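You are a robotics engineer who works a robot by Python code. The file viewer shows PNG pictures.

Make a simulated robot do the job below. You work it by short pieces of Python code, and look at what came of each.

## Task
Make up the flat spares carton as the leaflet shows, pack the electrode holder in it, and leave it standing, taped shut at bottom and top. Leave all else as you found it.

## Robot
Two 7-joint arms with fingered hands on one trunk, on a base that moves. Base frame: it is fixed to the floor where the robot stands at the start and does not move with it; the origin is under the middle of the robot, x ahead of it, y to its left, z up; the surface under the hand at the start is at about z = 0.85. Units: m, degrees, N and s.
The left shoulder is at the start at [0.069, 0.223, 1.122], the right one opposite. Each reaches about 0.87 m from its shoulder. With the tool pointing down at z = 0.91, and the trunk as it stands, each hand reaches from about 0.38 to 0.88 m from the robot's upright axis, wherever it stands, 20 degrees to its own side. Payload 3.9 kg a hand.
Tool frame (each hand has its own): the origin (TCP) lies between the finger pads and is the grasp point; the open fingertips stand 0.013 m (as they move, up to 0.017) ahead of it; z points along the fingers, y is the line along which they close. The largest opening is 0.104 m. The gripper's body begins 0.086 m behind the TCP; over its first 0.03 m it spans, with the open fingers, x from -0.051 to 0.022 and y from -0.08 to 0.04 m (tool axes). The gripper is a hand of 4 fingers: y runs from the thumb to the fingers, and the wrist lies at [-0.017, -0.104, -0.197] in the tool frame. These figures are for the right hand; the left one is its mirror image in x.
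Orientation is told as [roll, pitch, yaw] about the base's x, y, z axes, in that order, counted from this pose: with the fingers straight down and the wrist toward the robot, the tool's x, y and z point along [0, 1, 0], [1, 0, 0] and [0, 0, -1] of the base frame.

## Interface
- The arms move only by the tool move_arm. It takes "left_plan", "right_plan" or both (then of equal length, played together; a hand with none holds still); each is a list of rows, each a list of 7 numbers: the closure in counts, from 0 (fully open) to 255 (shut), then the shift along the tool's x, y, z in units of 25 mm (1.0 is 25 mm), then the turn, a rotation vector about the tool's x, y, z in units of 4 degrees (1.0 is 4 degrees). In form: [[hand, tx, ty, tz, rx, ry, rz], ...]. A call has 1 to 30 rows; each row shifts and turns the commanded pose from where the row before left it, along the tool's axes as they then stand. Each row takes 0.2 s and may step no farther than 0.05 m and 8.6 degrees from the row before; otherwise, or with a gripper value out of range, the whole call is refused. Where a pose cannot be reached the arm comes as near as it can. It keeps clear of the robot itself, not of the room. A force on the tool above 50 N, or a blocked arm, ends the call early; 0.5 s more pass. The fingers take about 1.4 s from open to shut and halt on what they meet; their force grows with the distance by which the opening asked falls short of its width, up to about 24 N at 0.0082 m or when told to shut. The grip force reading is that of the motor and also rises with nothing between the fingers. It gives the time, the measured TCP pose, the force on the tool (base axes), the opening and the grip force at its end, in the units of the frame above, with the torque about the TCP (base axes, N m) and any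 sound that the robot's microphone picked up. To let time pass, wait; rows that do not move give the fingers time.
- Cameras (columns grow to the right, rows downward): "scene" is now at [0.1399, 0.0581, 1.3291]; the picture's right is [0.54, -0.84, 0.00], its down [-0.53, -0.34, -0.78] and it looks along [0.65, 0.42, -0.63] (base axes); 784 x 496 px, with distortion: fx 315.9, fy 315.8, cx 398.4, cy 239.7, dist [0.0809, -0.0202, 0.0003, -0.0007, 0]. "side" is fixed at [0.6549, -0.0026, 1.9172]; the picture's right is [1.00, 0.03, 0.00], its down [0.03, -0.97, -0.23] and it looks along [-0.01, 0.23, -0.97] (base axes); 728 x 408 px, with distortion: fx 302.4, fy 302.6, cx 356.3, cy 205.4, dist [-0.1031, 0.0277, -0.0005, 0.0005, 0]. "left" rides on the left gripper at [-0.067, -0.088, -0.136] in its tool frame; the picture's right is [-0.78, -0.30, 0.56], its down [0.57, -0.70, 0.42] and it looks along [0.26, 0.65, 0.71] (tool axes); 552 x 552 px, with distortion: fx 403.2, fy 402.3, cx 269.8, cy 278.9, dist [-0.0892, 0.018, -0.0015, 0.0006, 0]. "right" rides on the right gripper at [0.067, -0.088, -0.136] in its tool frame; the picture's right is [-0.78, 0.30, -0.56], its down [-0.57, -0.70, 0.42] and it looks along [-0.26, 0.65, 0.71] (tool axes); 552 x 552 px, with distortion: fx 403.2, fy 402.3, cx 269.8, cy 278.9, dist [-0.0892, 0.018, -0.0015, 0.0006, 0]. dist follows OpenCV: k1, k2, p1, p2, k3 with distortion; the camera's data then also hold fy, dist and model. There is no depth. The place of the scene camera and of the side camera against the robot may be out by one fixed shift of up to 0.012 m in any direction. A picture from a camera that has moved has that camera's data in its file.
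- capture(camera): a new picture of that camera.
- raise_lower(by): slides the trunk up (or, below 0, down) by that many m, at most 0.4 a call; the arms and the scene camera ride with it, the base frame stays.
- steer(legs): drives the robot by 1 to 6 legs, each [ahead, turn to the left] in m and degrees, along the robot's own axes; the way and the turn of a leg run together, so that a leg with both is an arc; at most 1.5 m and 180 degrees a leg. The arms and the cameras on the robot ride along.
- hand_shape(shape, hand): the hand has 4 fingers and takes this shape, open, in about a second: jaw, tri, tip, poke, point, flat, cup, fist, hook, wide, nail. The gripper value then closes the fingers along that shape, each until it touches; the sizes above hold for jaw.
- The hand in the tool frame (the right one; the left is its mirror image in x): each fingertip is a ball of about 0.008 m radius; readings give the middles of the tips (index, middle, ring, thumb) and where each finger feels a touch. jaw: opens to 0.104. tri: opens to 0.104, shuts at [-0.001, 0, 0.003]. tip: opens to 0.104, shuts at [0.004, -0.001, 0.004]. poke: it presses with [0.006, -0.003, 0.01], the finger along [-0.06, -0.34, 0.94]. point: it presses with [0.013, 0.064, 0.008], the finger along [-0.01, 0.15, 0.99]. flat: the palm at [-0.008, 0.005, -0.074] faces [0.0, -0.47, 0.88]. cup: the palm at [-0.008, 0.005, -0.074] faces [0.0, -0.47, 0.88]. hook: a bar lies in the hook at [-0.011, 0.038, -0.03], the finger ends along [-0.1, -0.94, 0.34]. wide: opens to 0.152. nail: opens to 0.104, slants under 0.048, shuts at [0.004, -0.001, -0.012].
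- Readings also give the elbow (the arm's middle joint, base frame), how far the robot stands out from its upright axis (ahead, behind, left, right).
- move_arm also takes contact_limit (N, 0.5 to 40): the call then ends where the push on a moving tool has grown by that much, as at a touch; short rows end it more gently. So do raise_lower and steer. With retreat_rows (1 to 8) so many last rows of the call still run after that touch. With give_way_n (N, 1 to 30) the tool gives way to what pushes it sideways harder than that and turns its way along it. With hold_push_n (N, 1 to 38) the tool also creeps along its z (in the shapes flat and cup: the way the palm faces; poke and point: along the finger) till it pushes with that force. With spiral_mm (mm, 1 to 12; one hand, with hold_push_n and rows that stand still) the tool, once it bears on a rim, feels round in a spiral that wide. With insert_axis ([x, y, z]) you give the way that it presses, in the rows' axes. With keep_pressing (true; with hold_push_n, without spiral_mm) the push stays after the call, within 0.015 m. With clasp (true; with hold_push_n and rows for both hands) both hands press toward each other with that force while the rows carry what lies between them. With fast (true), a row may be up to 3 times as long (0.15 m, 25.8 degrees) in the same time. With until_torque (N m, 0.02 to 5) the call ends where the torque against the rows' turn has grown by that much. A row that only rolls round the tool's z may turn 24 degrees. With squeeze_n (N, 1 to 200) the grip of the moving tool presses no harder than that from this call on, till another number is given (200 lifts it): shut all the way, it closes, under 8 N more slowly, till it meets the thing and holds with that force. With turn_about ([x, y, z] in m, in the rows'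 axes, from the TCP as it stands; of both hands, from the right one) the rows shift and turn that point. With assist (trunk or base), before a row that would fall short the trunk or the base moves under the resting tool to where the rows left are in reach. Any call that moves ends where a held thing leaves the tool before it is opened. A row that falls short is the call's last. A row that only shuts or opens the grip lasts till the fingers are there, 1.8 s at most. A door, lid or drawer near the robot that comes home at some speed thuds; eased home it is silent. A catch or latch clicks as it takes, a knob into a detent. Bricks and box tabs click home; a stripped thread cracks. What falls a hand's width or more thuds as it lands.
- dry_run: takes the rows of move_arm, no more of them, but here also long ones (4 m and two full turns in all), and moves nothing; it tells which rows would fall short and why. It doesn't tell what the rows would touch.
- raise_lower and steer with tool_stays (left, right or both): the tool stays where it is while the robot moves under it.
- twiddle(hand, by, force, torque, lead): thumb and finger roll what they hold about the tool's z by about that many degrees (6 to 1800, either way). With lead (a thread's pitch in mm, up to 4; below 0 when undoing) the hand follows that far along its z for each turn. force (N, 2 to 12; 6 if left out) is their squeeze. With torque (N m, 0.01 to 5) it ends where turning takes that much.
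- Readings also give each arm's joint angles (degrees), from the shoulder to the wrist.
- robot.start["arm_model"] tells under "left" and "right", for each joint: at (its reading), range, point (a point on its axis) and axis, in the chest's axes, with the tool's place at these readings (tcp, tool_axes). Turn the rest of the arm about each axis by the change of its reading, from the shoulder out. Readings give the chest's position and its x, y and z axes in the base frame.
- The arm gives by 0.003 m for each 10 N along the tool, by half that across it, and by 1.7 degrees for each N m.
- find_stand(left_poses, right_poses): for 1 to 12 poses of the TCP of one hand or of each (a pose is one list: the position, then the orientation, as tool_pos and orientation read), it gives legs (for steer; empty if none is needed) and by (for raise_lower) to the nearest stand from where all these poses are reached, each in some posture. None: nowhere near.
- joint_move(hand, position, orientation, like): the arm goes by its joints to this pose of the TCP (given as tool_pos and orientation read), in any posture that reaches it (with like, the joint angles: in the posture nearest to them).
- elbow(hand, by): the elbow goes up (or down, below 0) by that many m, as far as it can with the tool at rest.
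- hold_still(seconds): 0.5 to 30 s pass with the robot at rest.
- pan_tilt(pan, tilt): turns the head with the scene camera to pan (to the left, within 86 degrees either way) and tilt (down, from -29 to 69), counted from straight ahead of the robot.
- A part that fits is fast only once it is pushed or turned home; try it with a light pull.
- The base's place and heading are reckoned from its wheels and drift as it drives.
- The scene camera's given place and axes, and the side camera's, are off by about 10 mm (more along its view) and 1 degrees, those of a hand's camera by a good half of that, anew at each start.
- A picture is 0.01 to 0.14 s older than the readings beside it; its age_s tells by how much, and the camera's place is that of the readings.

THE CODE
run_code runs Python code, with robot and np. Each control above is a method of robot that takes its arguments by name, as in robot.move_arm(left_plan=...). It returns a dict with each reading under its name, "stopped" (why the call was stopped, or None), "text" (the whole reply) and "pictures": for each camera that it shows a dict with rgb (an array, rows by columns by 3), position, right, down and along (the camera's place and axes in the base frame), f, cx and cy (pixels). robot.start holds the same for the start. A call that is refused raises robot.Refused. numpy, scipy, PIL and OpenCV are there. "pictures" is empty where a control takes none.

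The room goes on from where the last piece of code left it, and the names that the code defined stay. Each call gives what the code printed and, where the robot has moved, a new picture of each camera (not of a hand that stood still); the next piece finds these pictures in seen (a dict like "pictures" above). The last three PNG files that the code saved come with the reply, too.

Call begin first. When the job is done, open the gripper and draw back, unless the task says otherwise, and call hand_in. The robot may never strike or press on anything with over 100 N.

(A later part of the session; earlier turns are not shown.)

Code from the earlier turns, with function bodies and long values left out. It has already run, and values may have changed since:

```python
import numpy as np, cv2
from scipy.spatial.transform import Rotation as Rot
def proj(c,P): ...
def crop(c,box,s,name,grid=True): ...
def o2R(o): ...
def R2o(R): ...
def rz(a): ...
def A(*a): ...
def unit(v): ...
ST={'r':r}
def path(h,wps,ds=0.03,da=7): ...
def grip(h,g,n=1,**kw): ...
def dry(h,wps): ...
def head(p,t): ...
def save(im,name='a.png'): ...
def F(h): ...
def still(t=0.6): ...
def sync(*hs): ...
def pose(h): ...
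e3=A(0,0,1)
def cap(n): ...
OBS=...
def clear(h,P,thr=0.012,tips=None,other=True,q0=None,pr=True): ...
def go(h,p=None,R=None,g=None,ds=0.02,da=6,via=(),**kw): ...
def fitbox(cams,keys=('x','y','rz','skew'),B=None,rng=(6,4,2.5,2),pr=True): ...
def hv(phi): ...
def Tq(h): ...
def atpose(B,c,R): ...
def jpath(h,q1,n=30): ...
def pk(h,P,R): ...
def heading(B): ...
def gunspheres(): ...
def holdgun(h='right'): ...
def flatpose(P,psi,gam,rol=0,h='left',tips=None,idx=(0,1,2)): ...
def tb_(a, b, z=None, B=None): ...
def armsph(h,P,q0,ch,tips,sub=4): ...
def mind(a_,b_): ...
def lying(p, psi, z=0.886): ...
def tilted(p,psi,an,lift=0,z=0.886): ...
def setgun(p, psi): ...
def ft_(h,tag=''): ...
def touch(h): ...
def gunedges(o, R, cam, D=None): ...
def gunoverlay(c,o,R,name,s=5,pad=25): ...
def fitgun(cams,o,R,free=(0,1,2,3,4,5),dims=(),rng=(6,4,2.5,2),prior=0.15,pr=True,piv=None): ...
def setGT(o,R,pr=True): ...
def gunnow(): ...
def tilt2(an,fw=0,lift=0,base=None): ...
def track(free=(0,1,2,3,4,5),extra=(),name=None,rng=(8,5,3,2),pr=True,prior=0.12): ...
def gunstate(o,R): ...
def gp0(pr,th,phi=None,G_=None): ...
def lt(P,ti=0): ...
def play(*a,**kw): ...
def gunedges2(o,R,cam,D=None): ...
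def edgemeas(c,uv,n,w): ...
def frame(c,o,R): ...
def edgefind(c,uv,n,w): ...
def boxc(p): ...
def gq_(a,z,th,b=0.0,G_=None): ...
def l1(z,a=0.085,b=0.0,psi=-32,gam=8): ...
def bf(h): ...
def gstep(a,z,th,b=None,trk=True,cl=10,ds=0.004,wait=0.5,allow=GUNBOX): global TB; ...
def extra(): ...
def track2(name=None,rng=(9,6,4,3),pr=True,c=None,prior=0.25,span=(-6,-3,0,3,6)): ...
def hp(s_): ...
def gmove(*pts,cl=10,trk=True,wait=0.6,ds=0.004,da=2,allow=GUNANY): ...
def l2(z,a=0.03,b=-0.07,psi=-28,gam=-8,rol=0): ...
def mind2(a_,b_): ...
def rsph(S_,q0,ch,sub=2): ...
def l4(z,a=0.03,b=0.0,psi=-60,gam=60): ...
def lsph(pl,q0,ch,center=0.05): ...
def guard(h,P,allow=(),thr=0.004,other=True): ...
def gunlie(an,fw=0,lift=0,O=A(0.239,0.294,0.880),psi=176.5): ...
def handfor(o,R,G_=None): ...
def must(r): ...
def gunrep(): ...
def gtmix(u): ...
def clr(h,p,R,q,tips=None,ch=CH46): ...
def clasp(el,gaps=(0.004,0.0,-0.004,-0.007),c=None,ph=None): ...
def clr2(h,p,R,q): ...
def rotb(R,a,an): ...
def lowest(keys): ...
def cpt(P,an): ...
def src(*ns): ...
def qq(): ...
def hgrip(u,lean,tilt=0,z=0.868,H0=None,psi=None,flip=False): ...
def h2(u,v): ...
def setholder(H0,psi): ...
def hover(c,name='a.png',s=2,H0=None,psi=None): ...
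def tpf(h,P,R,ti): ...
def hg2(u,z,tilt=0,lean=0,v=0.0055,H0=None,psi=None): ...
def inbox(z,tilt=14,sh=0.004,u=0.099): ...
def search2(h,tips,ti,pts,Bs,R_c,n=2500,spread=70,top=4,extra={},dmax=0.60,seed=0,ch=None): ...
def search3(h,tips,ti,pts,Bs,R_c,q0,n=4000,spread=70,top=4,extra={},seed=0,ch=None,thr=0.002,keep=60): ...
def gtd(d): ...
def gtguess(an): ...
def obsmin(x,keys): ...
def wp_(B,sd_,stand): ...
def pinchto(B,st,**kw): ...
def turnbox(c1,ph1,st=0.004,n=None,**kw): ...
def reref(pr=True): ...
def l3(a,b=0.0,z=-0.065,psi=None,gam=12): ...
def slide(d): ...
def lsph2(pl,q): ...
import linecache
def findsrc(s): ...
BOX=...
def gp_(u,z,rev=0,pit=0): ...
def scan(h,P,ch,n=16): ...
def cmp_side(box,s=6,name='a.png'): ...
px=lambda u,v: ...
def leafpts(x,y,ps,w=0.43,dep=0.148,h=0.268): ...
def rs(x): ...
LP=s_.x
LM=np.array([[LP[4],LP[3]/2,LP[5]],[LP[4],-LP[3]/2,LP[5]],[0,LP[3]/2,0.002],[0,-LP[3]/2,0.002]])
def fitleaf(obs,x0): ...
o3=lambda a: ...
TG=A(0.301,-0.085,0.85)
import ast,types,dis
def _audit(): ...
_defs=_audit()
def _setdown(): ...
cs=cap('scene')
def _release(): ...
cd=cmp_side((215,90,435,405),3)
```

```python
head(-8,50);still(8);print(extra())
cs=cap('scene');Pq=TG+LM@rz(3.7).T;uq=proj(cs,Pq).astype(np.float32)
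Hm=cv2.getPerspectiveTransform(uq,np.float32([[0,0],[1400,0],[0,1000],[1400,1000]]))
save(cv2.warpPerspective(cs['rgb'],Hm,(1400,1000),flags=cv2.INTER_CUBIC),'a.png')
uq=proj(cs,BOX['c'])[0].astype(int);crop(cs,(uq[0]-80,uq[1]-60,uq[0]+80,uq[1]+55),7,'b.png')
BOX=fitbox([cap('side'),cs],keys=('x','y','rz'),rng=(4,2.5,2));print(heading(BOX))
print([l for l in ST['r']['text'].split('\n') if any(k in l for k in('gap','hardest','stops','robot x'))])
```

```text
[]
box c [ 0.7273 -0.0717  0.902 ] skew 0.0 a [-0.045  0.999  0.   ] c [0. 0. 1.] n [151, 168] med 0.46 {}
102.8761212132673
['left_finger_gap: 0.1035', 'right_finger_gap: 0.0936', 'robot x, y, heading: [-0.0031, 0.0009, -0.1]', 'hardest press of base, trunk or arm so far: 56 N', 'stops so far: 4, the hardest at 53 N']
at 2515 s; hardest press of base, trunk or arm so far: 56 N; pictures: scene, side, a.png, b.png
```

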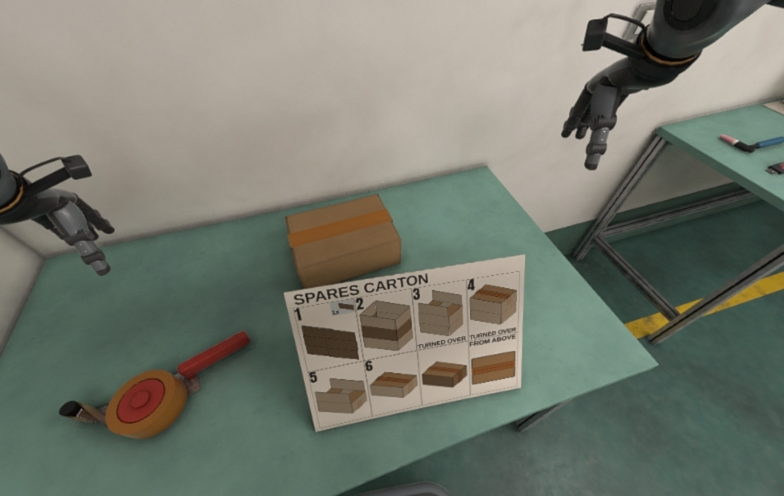

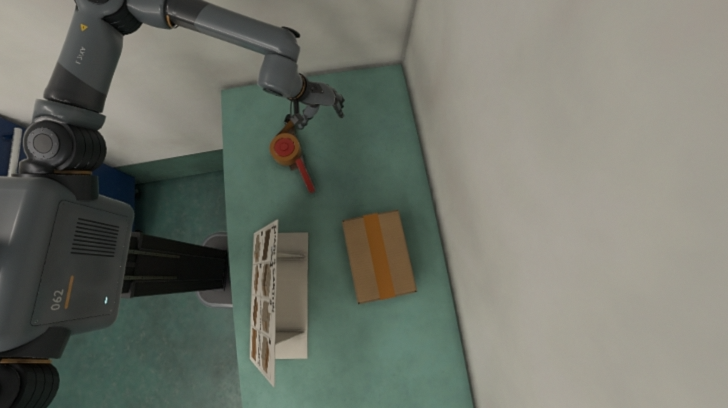

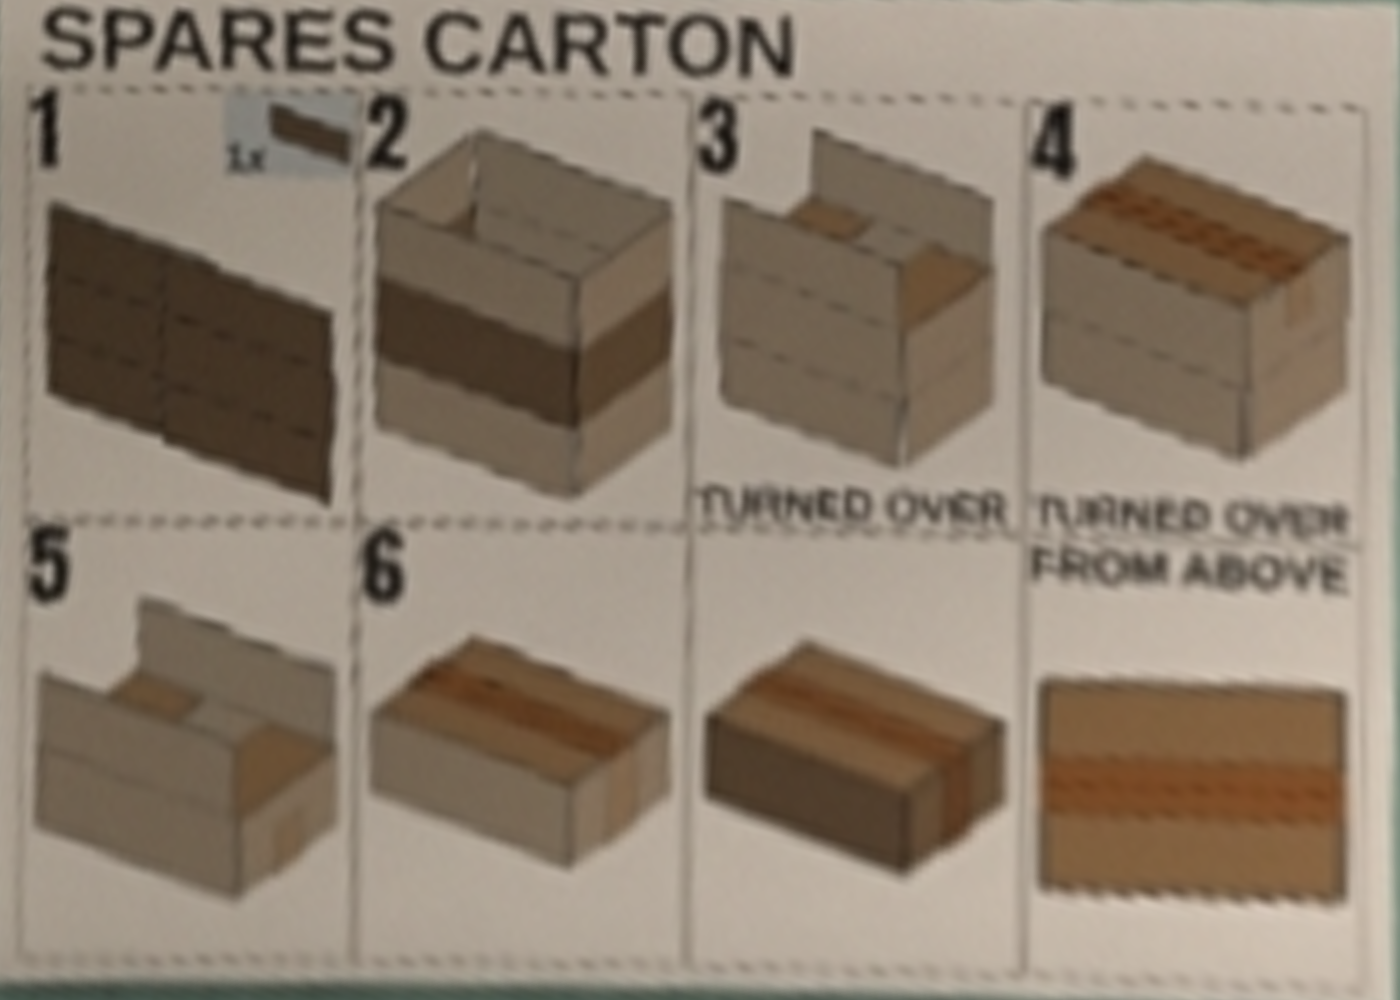

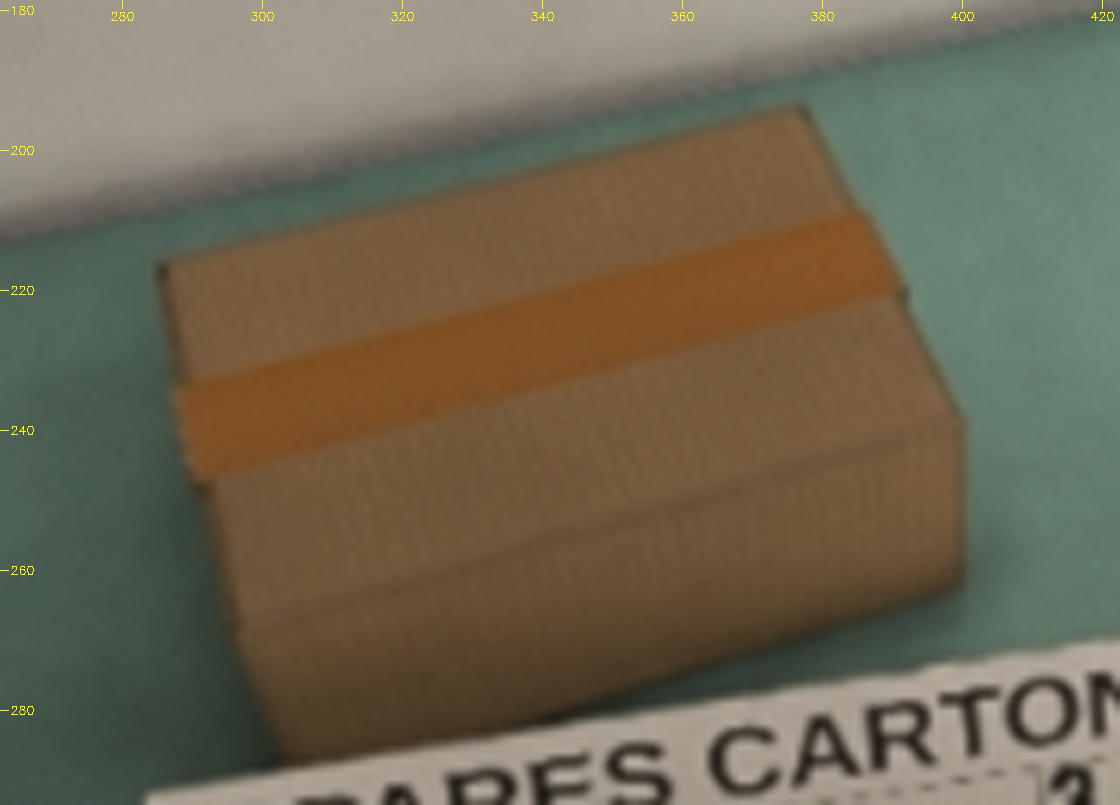

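Request:
hand_in()

```text
Handed in.
```

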